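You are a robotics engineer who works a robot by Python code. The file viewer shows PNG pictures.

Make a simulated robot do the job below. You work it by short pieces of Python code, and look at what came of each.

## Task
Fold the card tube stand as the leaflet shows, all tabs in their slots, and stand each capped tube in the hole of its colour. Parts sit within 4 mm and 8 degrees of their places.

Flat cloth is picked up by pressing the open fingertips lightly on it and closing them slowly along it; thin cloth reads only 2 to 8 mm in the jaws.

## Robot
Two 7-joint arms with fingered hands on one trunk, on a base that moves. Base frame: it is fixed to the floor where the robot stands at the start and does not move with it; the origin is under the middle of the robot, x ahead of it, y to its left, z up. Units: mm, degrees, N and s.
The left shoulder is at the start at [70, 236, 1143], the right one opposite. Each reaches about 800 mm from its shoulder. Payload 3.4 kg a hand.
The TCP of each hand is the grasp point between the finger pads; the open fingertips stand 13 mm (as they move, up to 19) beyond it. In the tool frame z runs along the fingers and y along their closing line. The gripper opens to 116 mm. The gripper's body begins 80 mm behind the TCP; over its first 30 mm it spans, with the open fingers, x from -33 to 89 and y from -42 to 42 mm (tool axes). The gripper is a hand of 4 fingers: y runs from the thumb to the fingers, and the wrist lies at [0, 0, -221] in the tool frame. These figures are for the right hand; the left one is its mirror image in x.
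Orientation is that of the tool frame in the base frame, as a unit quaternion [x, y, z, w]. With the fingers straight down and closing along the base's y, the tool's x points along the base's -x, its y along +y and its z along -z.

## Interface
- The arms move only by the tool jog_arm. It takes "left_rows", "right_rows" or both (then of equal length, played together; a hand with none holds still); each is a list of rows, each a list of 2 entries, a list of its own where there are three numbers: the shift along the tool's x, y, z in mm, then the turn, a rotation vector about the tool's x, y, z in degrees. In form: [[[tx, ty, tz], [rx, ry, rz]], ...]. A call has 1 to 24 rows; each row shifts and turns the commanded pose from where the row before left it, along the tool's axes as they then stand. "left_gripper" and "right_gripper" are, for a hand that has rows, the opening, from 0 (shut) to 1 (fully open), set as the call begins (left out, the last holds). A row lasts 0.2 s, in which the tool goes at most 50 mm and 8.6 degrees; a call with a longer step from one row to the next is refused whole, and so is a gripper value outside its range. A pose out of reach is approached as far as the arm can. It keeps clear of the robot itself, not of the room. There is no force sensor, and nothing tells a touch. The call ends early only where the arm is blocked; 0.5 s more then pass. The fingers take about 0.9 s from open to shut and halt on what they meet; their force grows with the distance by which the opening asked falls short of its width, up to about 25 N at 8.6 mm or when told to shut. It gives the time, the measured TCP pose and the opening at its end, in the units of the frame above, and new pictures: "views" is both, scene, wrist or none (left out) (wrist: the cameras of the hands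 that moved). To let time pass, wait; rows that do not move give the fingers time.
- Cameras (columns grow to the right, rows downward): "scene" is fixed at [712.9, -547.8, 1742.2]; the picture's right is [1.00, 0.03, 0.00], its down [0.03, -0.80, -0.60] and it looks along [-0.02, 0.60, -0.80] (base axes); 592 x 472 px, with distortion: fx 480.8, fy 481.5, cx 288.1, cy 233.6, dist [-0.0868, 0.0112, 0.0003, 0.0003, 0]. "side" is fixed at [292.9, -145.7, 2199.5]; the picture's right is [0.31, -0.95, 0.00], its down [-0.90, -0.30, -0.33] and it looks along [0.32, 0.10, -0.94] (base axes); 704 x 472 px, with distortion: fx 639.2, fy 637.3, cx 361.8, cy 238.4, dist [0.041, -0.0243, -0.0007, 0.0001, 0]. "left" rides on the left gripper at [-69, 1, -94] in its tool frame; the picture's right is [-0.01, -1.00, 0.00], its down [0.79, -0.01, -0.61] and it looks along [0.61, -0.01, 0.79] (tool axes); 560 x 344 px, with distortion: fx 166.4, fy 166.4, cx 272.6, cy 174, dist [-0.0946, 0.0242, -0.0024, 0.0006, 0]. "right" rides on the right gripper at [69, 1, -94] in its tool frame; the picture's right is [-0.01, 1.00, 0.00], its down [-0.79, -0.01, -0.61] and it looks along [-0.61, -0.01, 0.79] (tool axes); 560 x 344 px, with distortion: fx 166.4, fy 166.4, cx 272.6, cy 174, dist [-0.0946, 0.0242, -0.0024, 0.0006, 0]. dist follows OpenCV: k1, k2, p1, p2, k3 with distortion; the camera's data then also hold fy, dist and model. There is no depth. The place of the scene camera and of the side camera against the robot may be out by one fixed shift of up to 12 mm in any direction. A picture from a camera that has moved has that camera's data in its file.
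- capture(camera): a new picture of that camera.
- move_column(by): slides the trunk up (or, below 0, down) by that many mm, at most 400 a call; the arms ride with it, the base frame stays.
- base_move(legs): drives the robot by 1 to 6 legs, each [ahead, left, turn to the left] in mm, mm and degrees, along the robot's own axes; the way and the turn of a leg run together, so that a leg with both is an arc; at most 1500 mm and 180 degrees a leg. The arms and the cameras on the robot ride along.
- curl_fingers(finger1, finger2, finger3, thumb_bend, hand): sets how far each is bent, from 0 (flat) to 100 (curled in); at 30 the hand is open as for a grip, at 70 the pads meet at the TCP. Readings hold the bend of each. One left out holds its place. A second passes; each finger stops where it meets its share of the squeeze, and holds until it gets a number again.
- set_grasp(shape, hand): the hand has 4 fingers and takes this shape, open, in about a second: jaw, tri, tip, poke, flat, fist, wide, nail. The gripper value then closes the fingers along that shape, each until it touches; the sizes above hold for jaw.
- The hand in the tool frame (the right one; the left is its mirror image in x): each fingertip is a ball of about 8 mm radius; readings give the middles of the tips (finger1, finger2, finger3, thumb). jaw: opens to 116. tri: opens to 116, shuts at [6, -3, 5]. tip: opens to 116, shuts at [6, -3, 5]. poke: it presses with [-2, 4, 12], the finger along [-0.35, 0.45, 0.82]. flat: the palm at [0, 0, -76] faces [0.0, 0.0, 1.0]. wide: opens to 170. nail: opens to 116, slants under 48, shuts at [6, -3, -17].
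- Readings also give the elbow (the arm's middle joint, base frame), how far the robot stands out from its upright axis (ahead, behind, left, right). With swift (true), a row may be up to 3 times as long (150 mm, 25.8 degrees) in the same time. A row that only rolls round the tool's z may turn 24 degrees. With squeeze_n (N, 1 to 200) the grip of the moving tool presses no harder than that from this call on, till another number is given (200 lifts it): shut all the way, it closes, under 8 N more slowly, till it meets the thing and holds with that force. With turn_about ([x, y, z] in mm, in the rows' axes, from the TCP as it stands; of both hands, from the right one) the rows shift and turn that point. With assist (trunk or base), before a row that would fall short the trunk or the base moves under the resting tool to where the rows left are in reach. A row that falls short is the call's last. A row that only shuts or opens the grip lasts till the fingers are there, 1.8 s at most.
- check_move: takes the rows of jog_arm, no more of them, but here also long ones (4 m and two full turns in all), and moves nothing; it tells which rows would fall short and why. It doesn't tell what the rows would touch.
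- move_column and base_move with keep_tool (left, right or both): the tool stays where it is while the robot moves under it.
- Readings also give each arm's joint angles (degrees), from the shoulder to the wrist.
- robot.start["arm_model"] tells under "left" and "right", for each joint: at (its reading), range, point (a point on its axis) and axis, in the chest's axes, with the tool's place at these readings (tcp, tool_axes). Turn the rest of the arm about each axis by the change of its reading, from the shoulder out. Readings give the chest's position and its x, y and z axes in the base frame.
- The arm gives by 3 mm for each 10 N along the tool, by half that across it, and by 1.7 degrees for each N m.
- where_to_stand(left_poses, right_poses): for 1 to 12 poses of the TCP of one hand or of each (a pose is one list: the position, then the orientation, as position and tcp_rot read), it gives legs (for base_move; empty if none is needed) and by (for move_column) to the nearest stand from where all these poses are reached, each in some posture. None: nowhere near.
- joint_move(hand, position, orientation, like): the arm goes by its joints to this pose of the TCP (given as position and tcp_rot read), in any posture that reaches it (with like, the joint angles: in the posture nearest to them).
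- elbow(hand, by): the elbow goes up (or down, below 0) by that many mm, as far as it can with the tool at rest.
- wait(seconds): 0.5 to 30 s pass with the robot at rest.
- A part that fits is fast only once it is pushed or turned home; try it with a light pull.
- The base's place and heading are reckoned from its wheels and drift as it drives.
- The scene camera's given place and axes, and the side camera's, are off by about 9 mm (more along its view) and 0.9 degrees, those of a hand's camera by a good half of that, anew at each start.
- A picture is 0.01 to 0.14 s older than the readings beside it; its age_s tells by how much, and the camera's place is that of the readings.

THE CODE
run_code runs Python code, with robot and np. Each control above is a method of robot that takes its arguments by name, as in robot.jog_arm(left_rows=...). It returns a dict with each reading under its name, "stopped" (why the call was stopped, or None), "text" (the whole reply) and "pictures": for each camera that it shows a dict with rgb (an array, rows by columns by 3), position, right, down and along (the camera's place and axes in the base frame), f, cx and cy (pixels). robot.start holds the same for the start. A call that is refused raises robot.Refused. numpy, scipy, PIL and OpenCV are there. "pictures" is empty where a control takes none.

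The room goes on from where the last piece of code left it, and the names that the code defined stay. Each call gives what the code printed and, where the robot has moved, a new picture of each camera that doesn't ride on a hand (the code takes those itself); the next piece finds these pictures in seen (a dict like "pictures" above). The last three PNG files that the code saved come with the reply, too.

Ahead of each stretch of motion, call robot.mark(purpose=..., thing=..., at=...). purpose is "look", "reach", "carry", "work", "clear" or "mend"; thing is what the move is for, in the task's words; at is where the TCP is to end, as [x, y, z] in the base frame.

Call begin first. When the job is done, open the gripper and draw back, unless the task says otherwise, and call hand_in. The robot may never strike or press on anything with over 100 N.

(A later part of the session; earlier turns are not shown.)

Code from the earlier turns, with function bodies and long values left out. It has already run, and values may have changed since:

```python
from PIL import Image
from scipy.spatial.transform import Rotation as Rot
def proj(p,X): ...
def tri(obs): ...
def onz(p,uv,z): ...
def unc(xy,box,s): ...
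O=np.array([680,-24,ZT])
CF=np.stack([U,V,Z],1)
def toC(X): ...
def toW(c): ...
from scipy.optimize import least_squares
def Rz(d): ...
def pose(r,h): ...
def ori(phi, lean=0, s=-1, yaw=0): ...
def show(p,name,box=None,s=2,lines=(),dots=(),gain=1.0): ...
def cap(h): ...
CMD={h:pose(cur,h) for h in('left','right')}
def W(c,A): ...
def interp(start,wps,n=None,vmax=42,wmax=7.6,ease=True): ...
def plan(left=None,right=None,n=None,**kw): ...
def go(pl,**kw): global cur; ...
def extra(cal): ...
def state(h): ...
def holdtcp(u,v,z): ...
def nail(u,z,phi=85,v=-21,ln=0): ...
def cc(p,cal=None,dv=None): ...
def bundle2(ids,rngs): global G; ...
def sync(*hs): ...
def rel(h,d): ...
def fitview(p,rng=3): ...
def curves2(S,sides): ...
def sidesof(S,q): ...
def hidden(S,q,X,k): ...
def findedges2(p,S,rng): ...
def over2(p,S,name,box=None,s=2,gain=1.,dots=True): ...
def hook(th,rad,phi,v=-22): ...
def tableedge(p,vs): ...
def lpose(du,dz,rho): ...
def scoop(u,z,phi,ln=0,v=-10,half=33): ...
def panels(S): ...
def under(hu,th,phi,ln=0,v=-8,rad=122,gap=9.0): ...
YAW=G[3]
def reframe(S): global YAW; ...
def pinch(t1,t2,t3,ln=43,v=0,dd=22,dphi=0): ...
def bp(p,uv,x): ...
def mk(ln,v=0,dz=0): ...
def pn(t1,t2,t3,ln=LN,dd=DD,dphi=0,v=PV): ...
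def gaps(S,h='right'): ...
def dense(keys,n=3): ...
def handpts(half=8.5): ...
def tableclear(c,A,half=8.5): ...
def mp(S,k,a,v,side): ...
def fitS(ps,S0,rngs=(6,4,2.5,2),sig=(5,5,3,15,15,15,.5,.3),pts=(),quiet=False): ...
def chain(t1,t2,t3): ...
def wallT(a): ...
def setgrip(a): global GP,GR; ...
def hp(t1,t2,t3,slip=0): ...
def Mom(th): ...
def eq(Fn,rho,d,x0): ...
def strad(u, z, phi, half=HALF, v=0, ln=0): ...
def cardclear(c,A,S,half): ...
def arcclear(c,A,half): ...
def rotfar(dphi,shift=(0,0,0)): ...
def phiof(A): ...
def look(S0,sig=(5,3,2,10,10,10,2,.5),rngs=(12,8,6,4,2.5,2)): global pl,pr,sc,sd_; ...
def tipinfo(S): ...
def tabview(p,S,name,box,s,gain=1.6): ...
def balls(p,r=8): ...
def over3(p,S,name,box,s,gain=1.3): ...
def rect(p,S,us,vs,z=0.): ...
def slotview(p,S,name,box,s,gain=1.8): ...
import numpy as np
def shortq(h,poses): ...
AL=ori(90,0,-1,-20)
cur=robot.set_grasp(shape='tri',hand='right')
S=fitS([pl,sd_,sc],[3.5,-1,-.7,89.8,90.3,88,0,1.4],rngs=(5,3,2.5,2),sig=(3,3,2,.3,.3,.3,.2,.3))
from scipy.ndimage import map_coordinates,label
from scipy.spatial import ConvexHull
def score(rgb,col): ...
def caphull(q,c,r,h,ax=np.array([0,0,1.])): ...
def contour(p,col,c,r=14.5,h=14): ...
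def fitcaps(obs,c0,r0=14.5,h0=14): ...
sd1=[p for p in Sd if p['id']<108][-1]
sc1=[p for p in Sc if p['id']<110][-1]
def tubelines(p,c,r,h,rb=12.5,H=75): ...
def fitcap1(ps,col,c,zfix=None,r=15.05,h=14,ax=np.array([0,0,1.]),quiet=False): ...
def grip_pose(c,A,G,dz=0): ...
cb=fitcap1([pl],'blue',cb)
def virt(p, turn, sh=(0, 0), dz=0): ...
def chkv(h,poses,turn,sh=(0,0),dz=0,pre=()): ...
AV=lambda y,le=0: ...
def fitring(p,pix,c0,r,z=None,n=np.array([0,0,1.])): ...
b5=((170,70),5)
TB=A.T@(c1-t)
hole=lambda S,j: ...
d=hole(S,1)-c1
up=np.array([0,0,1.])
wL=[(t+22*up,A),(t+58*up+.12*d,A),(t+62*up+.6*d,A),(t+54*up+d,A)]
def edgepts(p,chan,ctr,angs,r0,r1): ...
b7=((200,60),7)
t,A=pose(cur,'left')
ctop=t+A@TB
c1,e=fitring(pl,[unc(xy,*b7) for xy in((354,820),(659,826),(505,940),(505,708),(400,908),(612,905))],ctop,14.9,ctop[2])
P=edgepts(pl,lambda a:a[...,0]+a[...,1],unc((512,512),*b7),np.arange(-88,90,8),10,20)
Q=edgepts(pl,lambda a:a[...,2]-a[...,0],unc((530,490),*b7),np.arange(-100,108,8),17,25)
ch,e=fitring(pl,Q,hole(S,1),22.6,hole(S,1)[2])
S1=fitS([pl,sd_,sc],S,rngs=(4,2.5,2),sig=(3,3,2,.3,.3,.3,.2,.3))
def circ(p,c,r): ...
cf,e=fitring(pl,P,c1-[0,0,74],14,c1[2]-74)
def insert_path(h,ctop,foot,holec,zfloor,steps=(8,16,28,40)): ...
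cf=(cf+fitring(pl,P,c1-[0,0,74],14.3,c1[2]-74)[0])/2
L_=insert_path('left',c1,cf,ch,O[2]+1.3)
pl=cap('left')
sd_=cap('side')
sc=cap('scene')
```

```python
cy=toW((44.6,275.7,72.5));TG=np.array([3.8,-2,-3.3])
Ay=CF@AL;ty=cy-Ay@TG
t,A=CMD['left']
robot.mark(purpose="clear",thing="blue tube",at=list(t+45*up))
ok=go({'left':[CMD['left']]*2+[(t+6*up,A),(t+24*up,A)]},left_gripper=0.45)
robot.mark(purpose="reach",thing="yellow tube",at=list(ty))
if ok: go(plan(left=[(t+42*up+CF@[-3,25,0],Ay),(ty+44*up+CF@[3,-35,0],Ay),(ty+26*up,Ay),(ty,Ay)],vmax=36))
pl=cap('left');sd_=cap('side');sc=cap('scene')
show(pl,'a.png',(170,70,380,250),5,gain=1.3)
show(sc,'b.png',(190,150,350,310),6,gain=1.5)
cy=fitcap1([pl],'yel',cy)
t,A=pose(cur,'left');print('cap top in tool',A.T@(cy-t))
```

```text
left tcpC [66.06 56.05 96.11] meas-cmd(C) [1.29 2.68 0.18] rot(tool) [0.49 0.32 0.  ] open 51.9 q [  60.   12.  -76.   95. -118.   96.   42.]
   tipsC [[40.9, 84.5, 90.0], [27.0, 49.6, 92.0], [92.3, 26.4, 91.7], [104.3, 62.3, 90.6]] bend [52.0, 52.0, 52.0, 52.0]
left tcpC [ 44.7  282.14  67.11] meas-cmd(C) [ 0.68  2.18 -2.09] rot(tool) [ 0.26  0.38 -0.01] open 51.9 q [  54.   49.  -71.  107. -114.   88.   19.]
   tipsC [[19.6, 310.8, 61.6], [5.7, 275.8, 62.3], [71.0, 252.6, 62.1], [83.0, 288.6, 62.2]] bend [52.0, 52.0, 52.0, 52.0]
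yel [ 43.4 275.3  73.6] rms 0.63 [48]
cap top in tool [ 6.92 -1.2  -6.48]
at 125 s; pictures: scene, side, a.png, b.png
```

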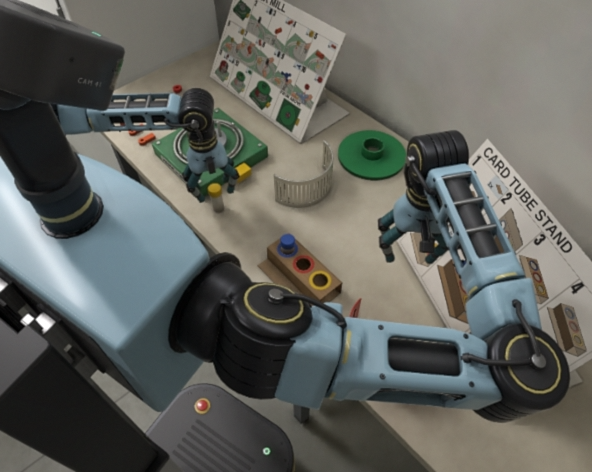

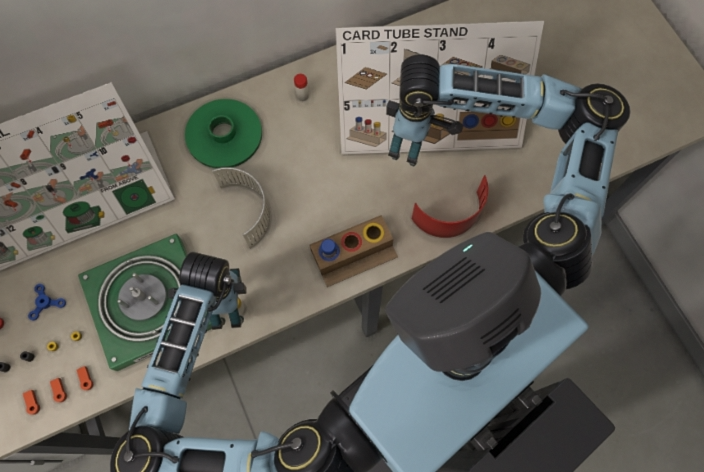

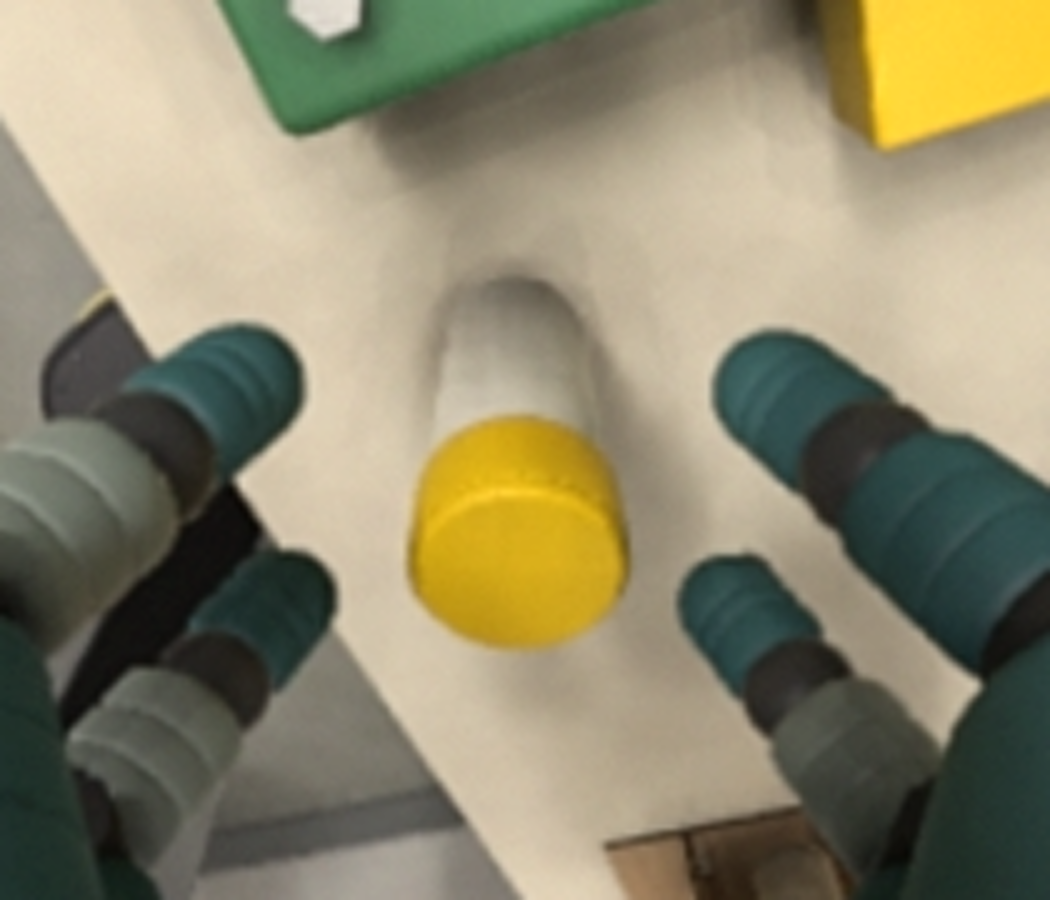

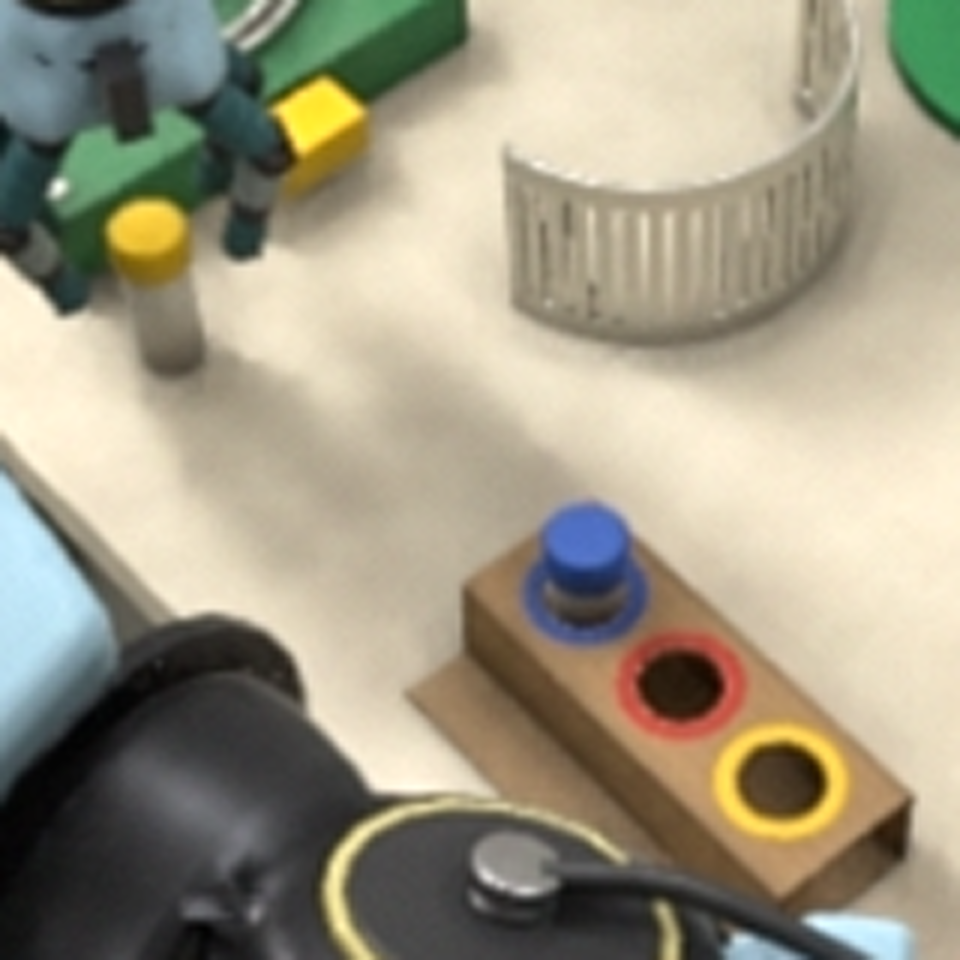

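```python
S=fitS([pl,sd_,sc],S,rngs=(6,4,2.5,2),sig=(5,5,3,.3,.3,.3,.2,.3));del pl['dv']
sync('left');t,A=CMD['left'];tL=(t+A@np.array([3.2,.8,-2.6]),A)
robot.mark(purpose="reach",thing="yellow tube",at=list(tL[0]))
go({'left':[tL]*4},left_gripper=0.0,squeeze_n=7)
print(cur['left_fingertips'])
pl=cap('left');show(pl,'b.png',(170,70,380,250),4,gain=1.3)
assert cur['left_opening']<8
t,A=CMD['left'];d=hole(S,-1)-(t+A@TB);d[2]=0
wL=[(t+25*up,A),(t+80*up+.12*d,A),(t+98*up+.35*d,A),(t+98*up+.85*d,A),(t+78*up+d,A),(t+55*up+d,A)]
print(shortq('left',[(toC(p[0]),CF.T@p[1]) for p in wL]+[(toC(t+d+2*up),CF.T@A)]),[toC(p[0]).round(0) for p in wL])
robot.mark(purpose="carry",thing="yellow tube to the yellow hole",at=list(t+d+2.5*up))
go(plan(left=wL,vmax=38))
pl=cap('left');sd_=cap('side');sc=cap('scene')
show(pl,'a.png',(200,60,350,210),7,gain=1.4)
print(cur['left_fingertips'])
```

```text
S [ 8.21 -0.14 -1.15 90.   90.79 88.14  0.14  1.64] sd [0.18 0.17 0.13 0.2  0.26 0.29 0.16 0.24] rms 0.54 [79, 193, 155]
   left true-reading (C) [ 0.28  0.17 -0.34]
   hinges/tip (C) [[98.2, -1.9, 0.6], [98.1, -1.9, 42.6], [38.1, -0.7, 41.6], [37.5, -0.7, 1.6]]
left tcpC [ 41.37 278.28  70.01] meas-cmd(C) [-1.48 -1.15  0.28] rot(tool) [ 0.25 -0.04  0.1 ] open 13.4 q [  54.   49.  -71.  108. -114.   88.   20.]
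   tipsC [[34.8, 300.7, 65.2], [22.1, 264.4, 65.5], [51.3, 253.8, 65.2], [62.5, 290.5, 65.4]] bend [66.0, 66.0, 63.0, 65.0]
[[-18.8, 13.9, 4.6], [19.6, 13.4, 4.5], [19.5, -17.7, 5.1], [-18.8, -15.6, 4.6]]
Traceback (most recent call last):
  File "code103", line 7, in <module>
    assert cur['left_opening']<8
           ^^^^^^^^^^^^^^^^^^^^^
AssertionError
at 126 s; pictures: scene, side, b.png
```

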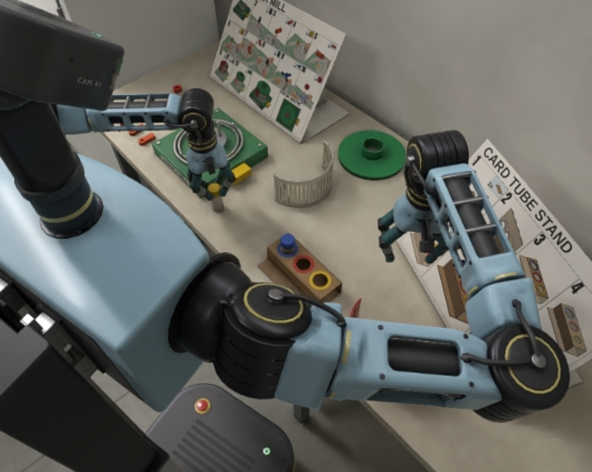

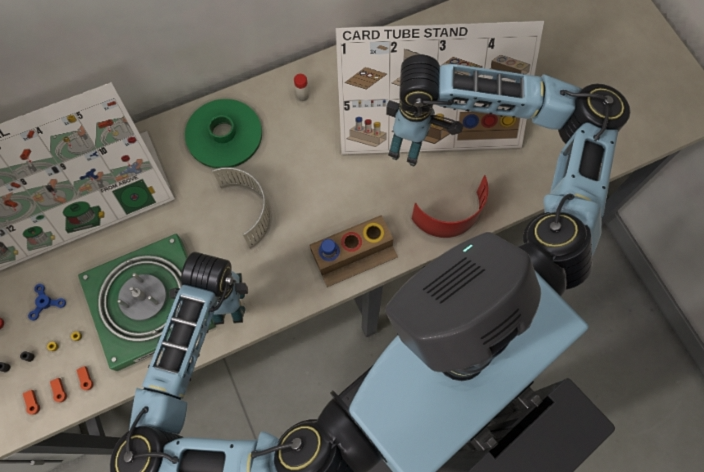

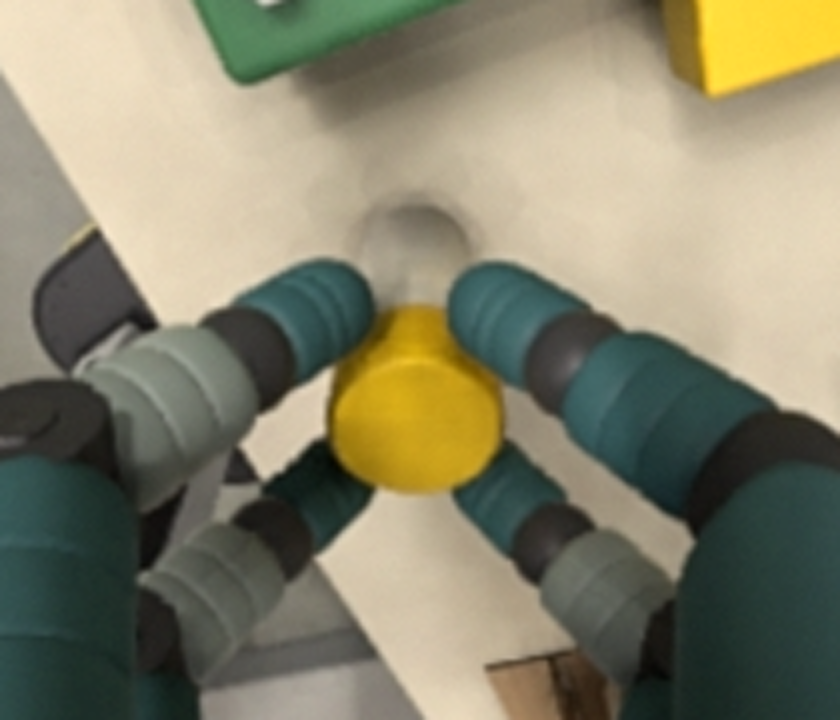

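```python
t,A=CMD['left'];d=hole(S,-1)-(t+A@TB);d[2]=0
wL=[(t+25*up,A),(t+80*up+.12*d,A),(t+98*up+.35*d,A),(t+98*up+.85*d,A),(t+78*up+d,A),(t+55*up+d,A)]
ck=shortq('left',[(toC(p[0]),CF.T@p[1]) for p in wL]+[(toC(t+d+2*up),CF.T@A)]);print(ck,[toC(p[0]).round(0) for p in wL])
assert ck=='ok'
robot.mark(purpose="carry",thing="yellow tube to the yellow hole",at=list(t+d+2.5*up))
go({'left':[CMD['left']]*3+interp(CMD['left'],wL,vmax=38)})
pl=cap('left');sd_=cap('side');sc=cap('scene')
show(pl,'a.png',(200,60,350,210),7,gain=1.4)
print(cur['left_fingertips'])
```

```text
ok [array([ 43., 279.,  95.]), array([ 46., 240., 150.]), array([ 51., 165., 168.]), array([ 63.,   0., 168.]), array([ 67., -49., 148.]), array([ 67., -49., 125.])]
left tcpC [ 65.   -50.25 124.51] meas-cmd(C) [-1.65 -1.41 -0.22] rot(tool) [ 0.19 -0.13  0.  ] open 2.2 q [  70.   -8.  -85.   80. -111.   94.   51.]
   tipsC [[65.9, -30.8, 119.9], [48.7, -64.4, 119.3], [70.7, -72.7, 119.9], [79.2, -35.2, 120.5]] bend [71.0, 69.0, 67.0, 71.0]
[[-18.6, 5.8, 4.5], [18.8, 10.5, 5.2], [19.1, -13.0, 4.8], [-19.0, -8.2, 4.0]]
at 130 s; pictures: scene, side, a.png
```

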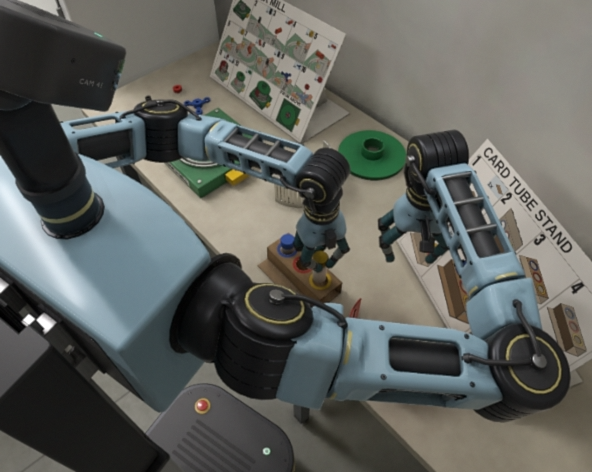

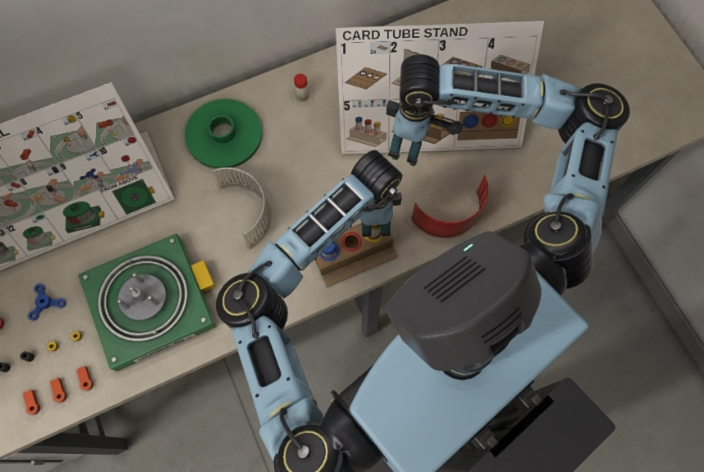

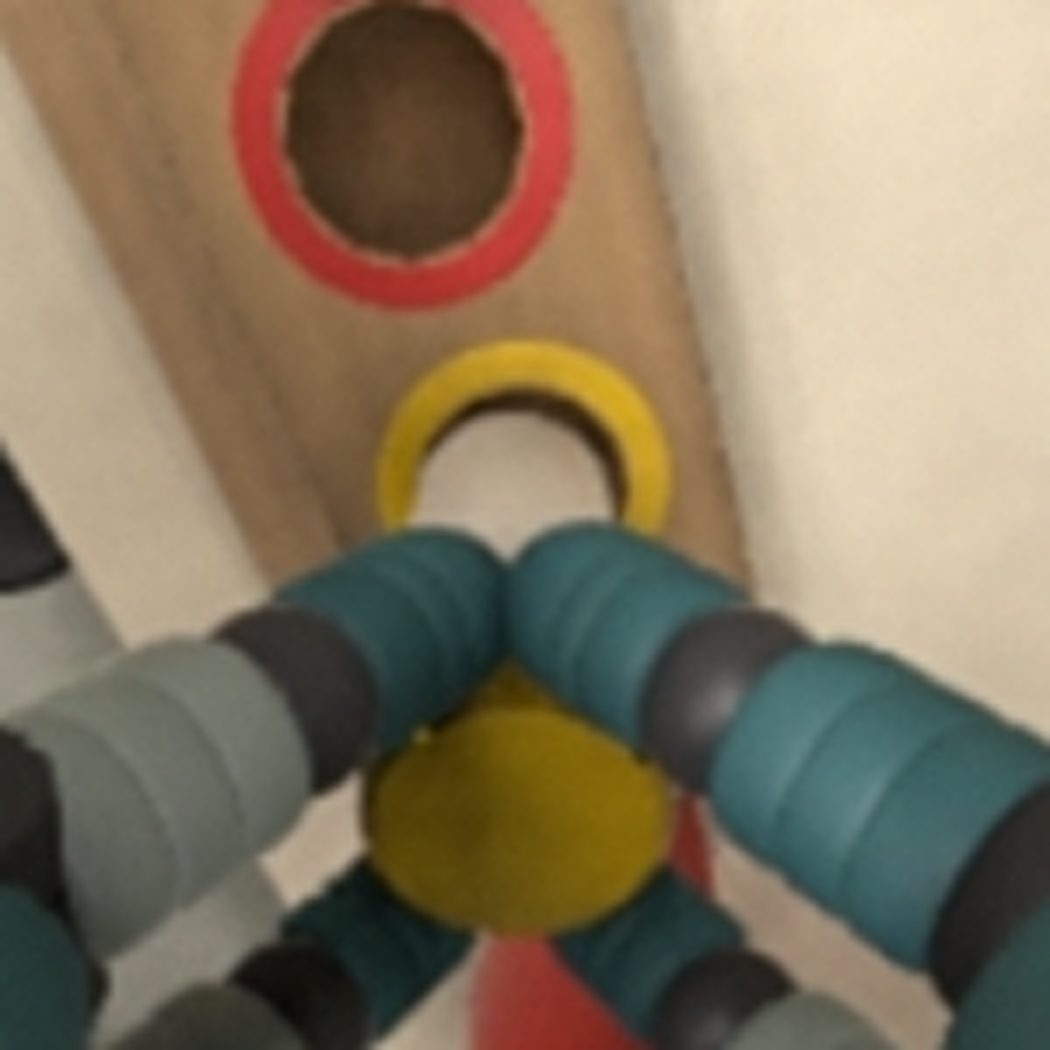

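```python
t,A=pose(cur,'left');ctop=t+A@TB
c1,e=fitring(pl,[unc(xy,*b7) for xy in((364,818),(672,815),(518,936),(518,706),(410,900),(630,893))],ctop,14.9,ctop[2]);print('cap top',toC(c1),e)
P=edgepts(pl,lambda a:a[...,2],unc((515,512),*b7),np.arange(-80,82,8),10,20)
cf,e=fitring(pl,P,c1-[0,0,74],14.15,c1[2]-74);print('foot',toC(cf),'rms %.2f'%np.std(e),e[-1])
Q=edgepts(pl,lambda a:a[...,1]-a[...,2],unc((525,482),*b7),np.arange(-100,108,8),17,25)
ch,e=fitring(pl,Q,hole(S,-1),22.6,hole(S,-1)[2]);print('hole',toC(ch),'rms %.2f'%np.std(e),e[-1],toC(hole(S,-1)))
show(pl,'a.png',(245,100,305,200),11,[circ(pl,cf,14),circ(pl,ch,22.6),circ(pl,ch,16.2),circ(pl,c1,14.9)],gain=1.4)
show(pl,'b.png',None,2,gain=1.2)
```

```text
cap top [ 67.1  -54.17 127.59] [-0.3 -0.1 -0.5 -1.3 -0.7 -0.9 -0.4]
foot [ 67.26 -53.24  53.59] rms 0.15 0.0
hole [ 68.27 -55.52  43.31] rms 0.19 -0.1 [ 67.03 -53.33  43.37]
at 130 s; pictures: a.png, b.png
```

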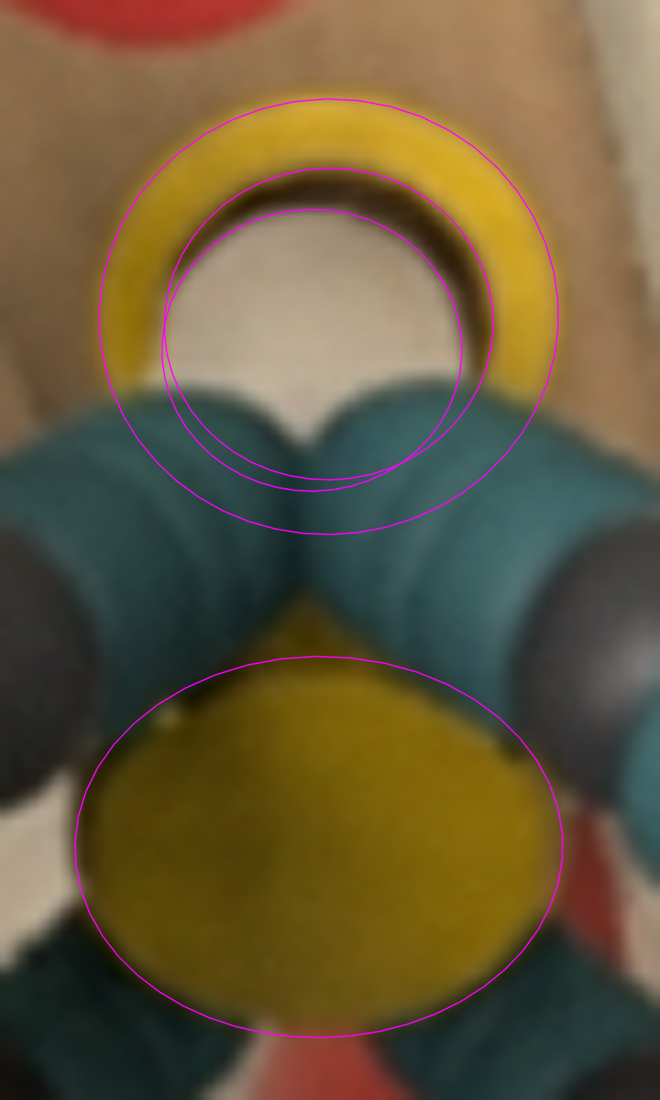

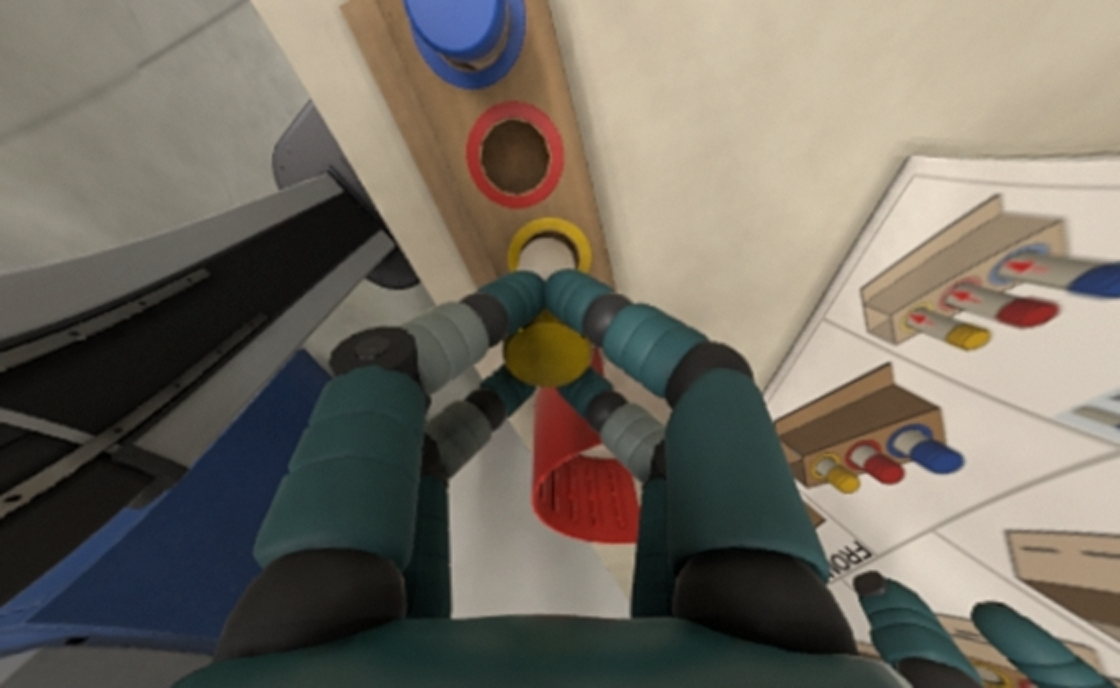

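```python
sync('left')
L_=insert_path('left',c1,cf,ch+CF@[-.4,0,0],O[2]+1.3)
print(toC(L_[-1][0]))
robot.mark(purpose="carry",thing="yellow tube into the yellow hole",at=list(L_[-1][0]))
go({'left':L_})
pl=cap('left');sd_=cap('side');sc=cap('scene')
show(pl,'a.png',(170,20,380,230),5,gain=1.4)
show(sc,'b.png',(250,200,350,310),9,gain=1.5)
S1=fitS([pl,sd_,sc],S,rngs=(6,4,2.5,2),sig=(5,5,3,.3,.3,.3,.2,.3));del pl['dv']
```

```text
tilt 0.7 foot shift (C) [ 0.6 -2.3  0. ] descent 52.3
[ 65.75 -51.64  72.18]
left tcpC [ 69.05 -52.29  72.61] meas-cmd(C) [ 3.29 -0.65  0.43] rot(tool) [-0.15 -0.14  0.  ] open 3.0 q [  66.   -9.  -89.   75. -114.   88.   49.]
   tipsC [[70.0, -32.9, 67.8], [53.9, -67.3, 67.4], [74.7, -74.8, 68.2], [83.3, -37.3, 68.4]] bend [71.0, 69.0, 67.0, 69.0]
S [ 8.55 -0.92 -0.78 90.01 91.12 88.23  0.02  1.74] sd [0.21 0.22 0.13 0.21 0.25 0.29 0.15 0.26] rms 0.56 [81, 81, 90]
   left true-reading (C) [-1.24  0.25 -1.11]
   hinges/tip (C) [[98.5, -2.1, 0.5], [98.5, -2.1, 42.5], [38.5, -1.3, 41.3], [38.1, -1.3, 1.3]]
at 131 s; pictures: scene, side, a.png, b.png
```

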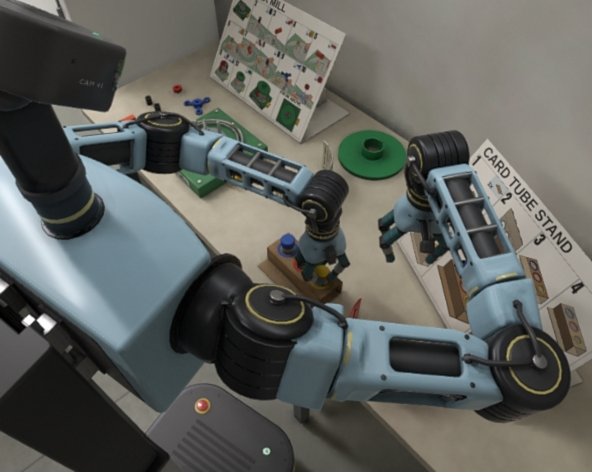

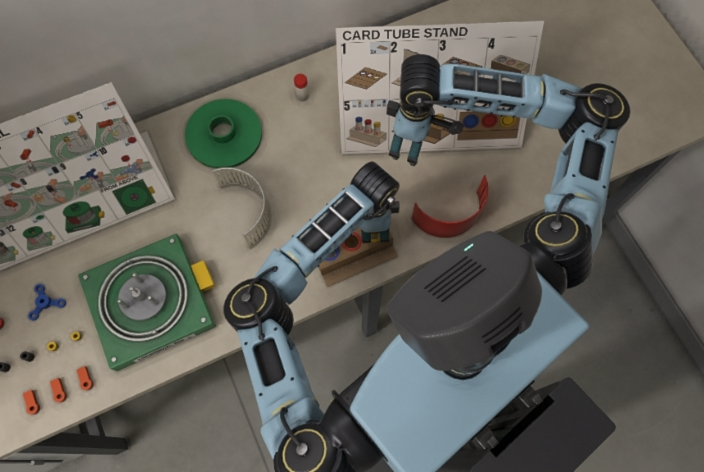

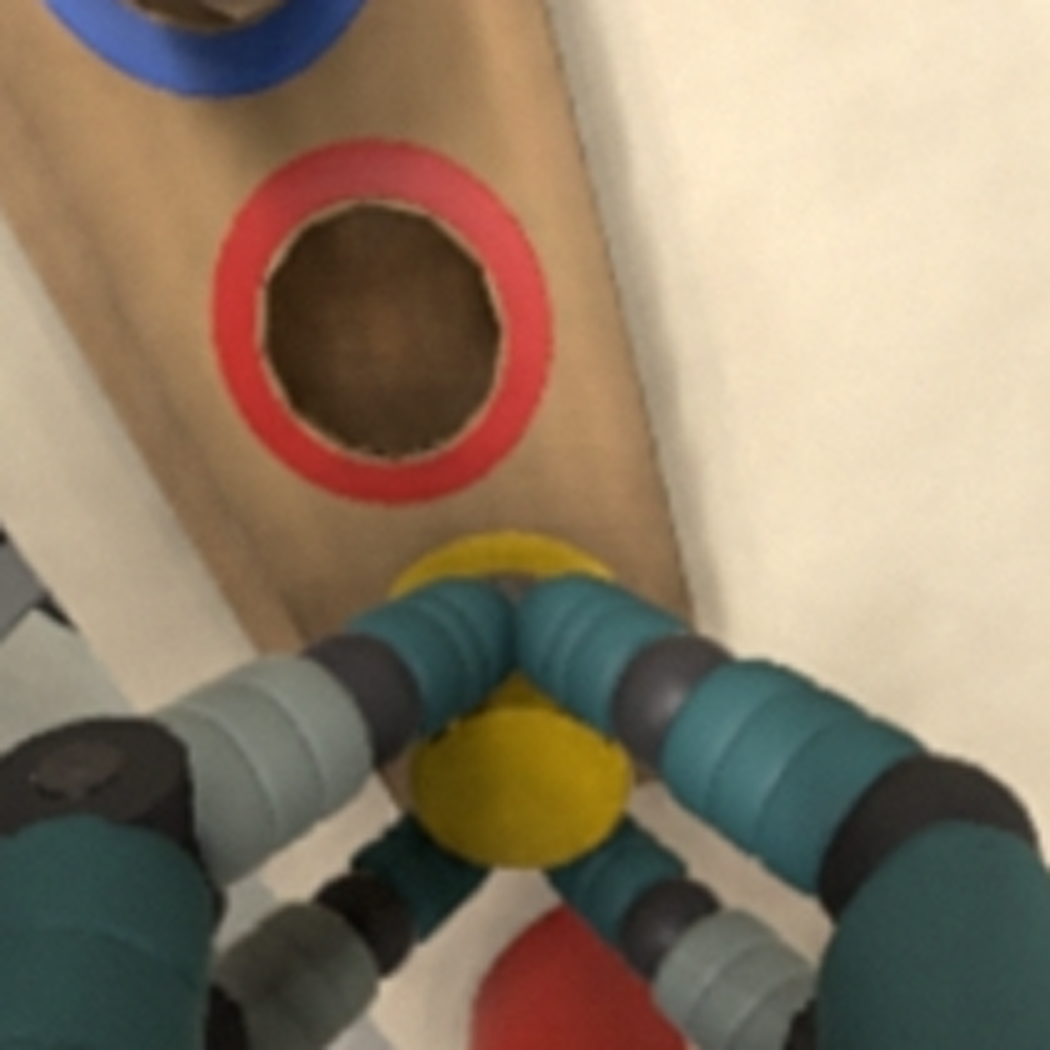

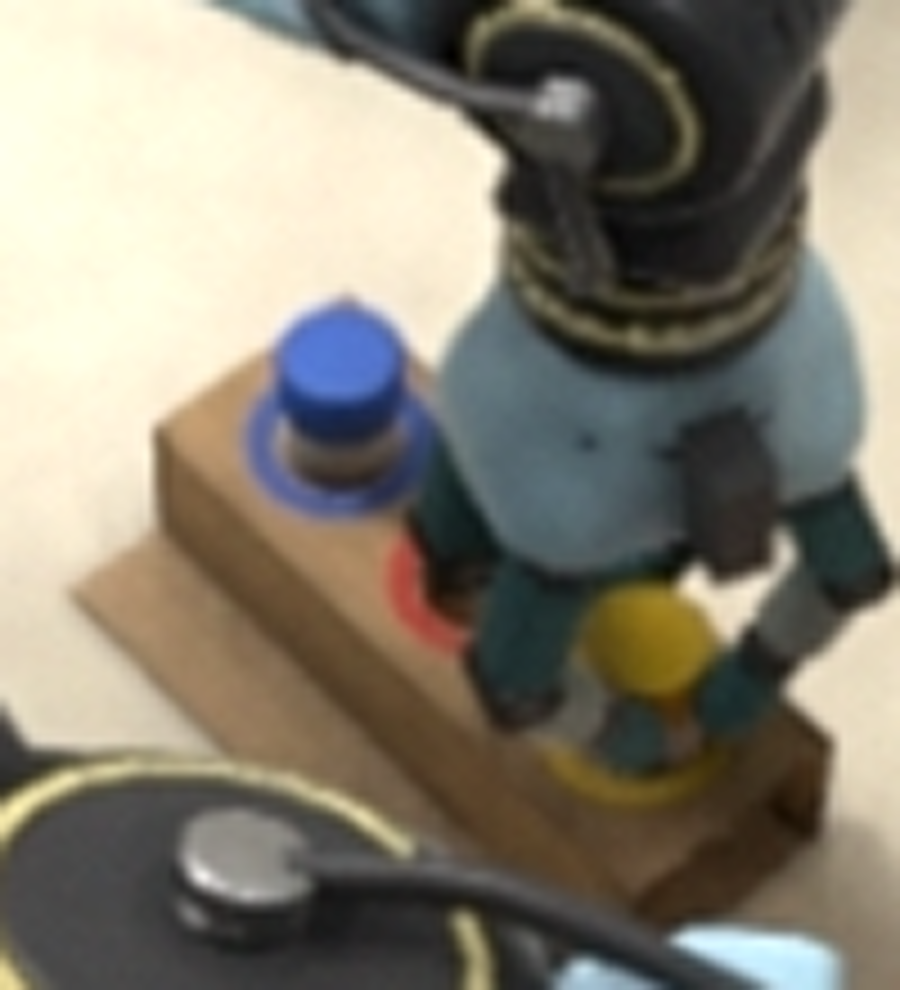

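```python
t,A=CMD['left']
endL=W((-10,215,165),ori(90,0,-1,-10))
robot.mark(purpose="clear",thing="yellow tube",at=list(endL[0]))
go({'left':[CMD['left']]*3+interp(CMD['left'],[(t+40*up,A),(t+66*up+CF@[-15,50,0],A),endL],vmax=40)},left_gripper=0.42)
pl=cap('left');sd_=cap('side');sc=cap('scene')
S=fitS([pl,sd_,sc],S,rngs=(6,4,2.5,2),sig=(5,5,3,.3,.3,.3,.2,.3))
c_old=fitcap1([sd1,sc1],'red',toW((382,-14,72)),O[2]+72)
cr=fitcap1([sd_],'red',toW((470,-57,72)),O[2]+72);cr2=fitcap1([sd1],'red',c_old,O[2]+72)
cr=cr+toW((384.5,-11.7,72))-cr2;print(toC(cr))
show(sd_,'a.png',(270,50,430,300),5,gain=1.3)
for turn,sh,dz in((35,(10,70),-60),(42,(15,90),-60),(42,(15,90),0),(50,(15,90),0),(50,(25,120),0)):
    print(turn,sh,dz,'pick',chkv('right',[((330,20,170),AV(-80)),((460,-45,125),AV(-100)),((471+15,-52,68),AV(-100))],turn,sh,dz),
      'place(+150)',chkv('right',[((330,20,300),AV(-80)),((200,0,200),AV(-40)),((68,-1,150),AV(0)),((68,-1,70),AV(0))],turn,sh,150))
```

```text
left tcpC [ -6.91 215.07 165.61] meas-cmd(C) [3.09 0.07 0.61] rot(tool) [-0.04  0.16 -0.  ] open 48.8 q [  68.   49.  -74.  126. -102.   98.   49.]
   tipsC [[-36.4, 239.2, 160.6], [-41.4, 201.6, 161.4], [21.7, 190.8, 160.4], [29.1, 228.2, 160.9]] bend [53.0, 53.0, 53.0, 53.0]
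S [ 6.72  1.35 -2.18 90.16 91.03 88.17  0.24  1.69] sd [0.18 0.17 0.13 0.2  0.27 0.29 0.17 0.25] rms 0.56 [85, 191, 145]
   left true-reading (C) [-0.08  0.42 -0.44]
   hinges/tip (C) [[96.6, -2.1, 0.8], [96.4, -2.1, 42.8], [36.4, 0.2, 41.3], [36.1, 0.2, 1.3]]
red [385.6 -12.2  71. ] rms 1.08 [48, 48]
red [468.4 -57.   72. ] rms 0.42 [48]
red [385.1 -12.   72. ] rms 0.38 [48]
[467.79 -56.7   72.  ]
35 (10, 70) -60 pick ok place(+150) ok
42 (15, 90) -60 pick ok place(+150) ok
42 (15, 90) 0 pick ok place(+150) ok
50 (15, 90) 0 pick ok place(+150) ok
50 (25, 120) 0 pick ok place(+150) ok
at 135 s; pictures: scene, side, a.png
```

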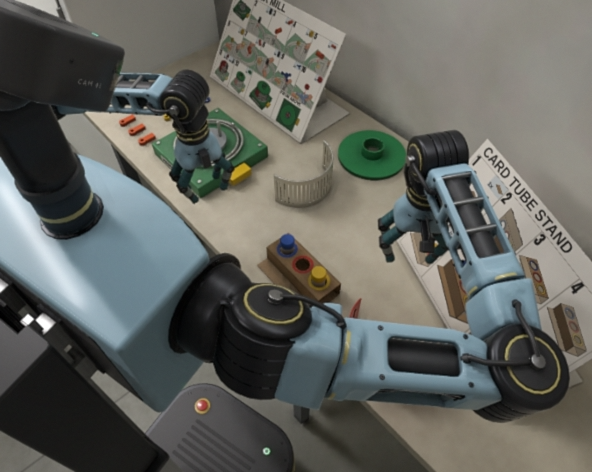

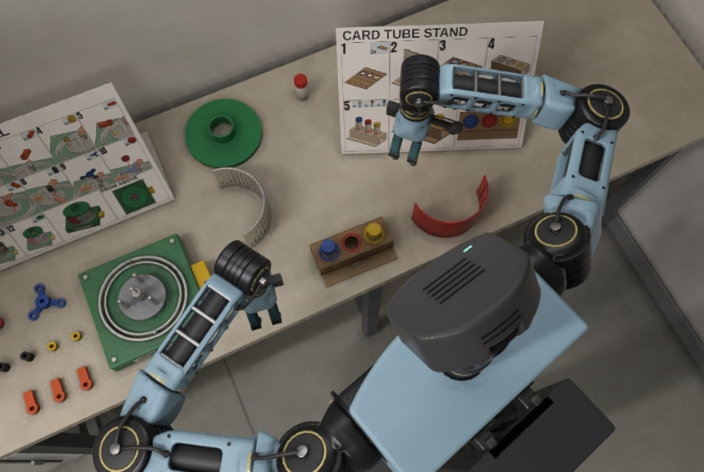

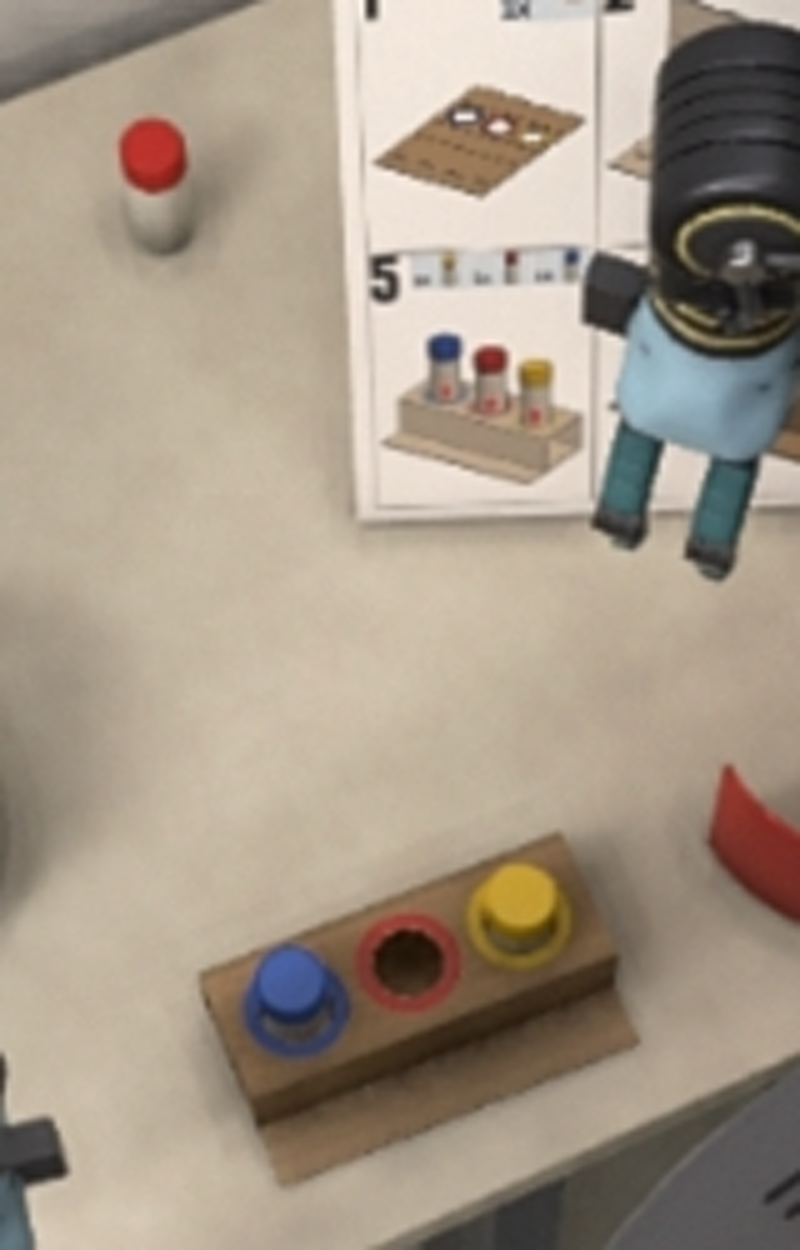

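```python
print('mill leaflet corner',toC(onz(cc(sc),np.array([301,141.]),O[2]-1.5)),toC(tri([(cc(sc),np.array([345,35.])),(cc(sd_),np.array([112,84.]))])[0]))
print('card leaflet top left',toC(tri([(cc(sc),np.array([487.5,139.])),(cc(sd_),np.array([335.5,28.]))])[0]))
AK=AV(-120,7);AH=AV(0,7);print(AK[:,2],AK[:,0],AH[:,2])
for turn,sh in((30,(85,230)),(35,(65,200)),(40,(45,170))):
    print(turn,sh,'pick',chkv('right',[((330,100,170),AV(-80,4)),((445,-35,130),AK),((468,-57,68),AK),((490,-62,68),AK)],turn,sh,0))
    for dz in(0,100,150):
        print('   place',dz,chkv('right',[((330,20,150+dz),AV(-100,7)),((200,0,170),AV(-50,7)),((66,-1,150),AH),((66,-1,125),AH),((66,-1,70),AH)],turn,sh,dz))
```

```text
mill leaflet corner [351.24 314.25  -1.5 ] [491.74 312.73 257.37]
card leaflet top left [ 424.77 -134.25  264.55]
[ 0.11 -0.06 -0.99] [-0.86  0.5  -0.12] [-0.    0.12 -0.99]
30 (85, 230) pick ok
   place 0 3, 4, 5:joint 4 at its e
   place 100 3, 4:joint 4 at its e
   place 150 5:joint 3, 5 at it
35 (65, 200) pick ok
   place 0 3, 4, 5:joint 4 at its e
   place 100 3, 4:joint 4 at its e
   place 150 5:joint 3, 5 at it
40 (45, 170) pick ok
   place 0 3, 4, 5:joint 4 at its e
   place 100 3, 4:joint 4 at its e
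   place 150 5:joint 3, 5 at it
at 135 s; pictures: scene, side
```

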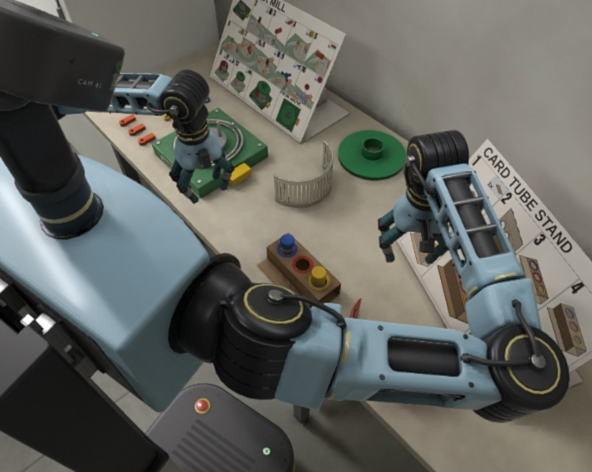

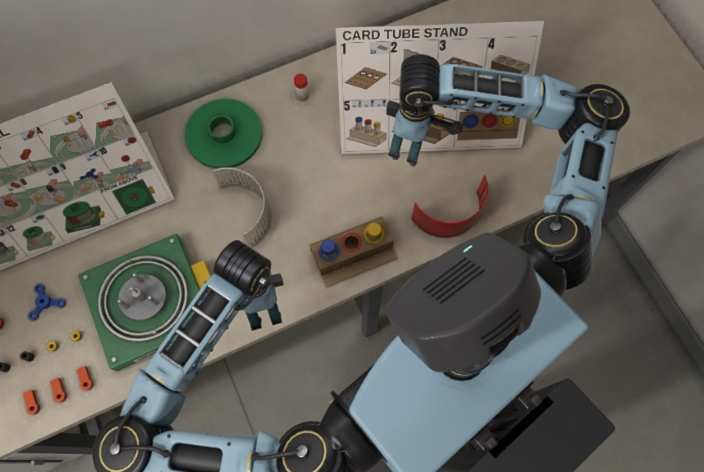

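```python
def legs_for(chords,h0):
    out=[];h=h0
    for (du,dv),tn in chords:
        b=Rz(-(h+tn/2))@np.array([du,dv,0.]);k=1 if tn==0 else np.radians(tn/2)/np.sin(np.radians(tn/2))
        out.append([round(float(b[0]*k),1),round(float(b[1]*k),1),tn]);h+=tn
    return out
for dz in(0,):
    print('place after backing',chkv('right',[((250,-20,135),AK),((150,0,150),AV(-50,7)),((66,-1,150),AH),((66,-1,125),AH),((66,-1,70),AH)],35,(-135,200),dz),
      chkv('right',[((250,-20,135),AK),((150,0,150),AV(-50,7)),((66,-1,150),AH),((66,-1,125),AH),((66,-1,70),AH)],22,(-135,200),dz))
lg=legs_for([((0,110),12),((65,90),23)],56.2-YAW);print(lg)
robot.mark(purpose="reach",thing="red tube (drive to where it is in reach)",at=list(toW((230,336,192))))
cur=robot.base_move(legs=lg)
print(cur['stopped'],cur['robot x, y, heading'],toC(np.r_[cur['robot x, y, heading'][:2],0]),cur['robot x, y, heading'][2]-YAW)
sync('left','right');state('right');state('left')
pr=cap('right');pl=cap('left');sd_=cap('side');sc=cap('scene')
Image.fromarray(np.vstack([show(pr,None,None,2,tubelines(pr,cr,15,14,14)),show(pl,None,None,2)])).save('a.png')
```

```text
place after backing ok ok
[[40.3, 102.6, 12], [107.8, 29.4, 23]]
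None [358.3, -74.8, 89.0] [-260.11  182.49 -852.49] 48.23636173643009
right tcpC [235.78 317.7  192.71] meas-cmd(C) [0. 0. 0.] rot(tool) [0. 0. 0.] open 52.3 q [ 64.  66. -61. 114. -98.  99. 106.]
   tipsC [[198.5, 306.2, 187.8], [207.0, 343.6, 189.5], [273.6, 329.6, 187.4], [265.6, 293.7, 189.1]] bend [52.0, 52.0, 52.0, 52.0]
left tcpC [-119.35  551.76  165.41] meas-cmd(C) [0. 0. 0.] rot(tool) [0. 0. 0.] open 48.8 q [  68.   49.  -74.  126. -102.   98.   49.]
   tipsC [[-157.2, 556.0, 160.5], [-140.9, 521.7, 161.3], [-82.2, 547.0, 160.2], [-96.3, 582.4, 160.6]] bend [53.0, 53.0, 53.0, 53.0]
at 138 s; pictures: scene, side, a.png
```

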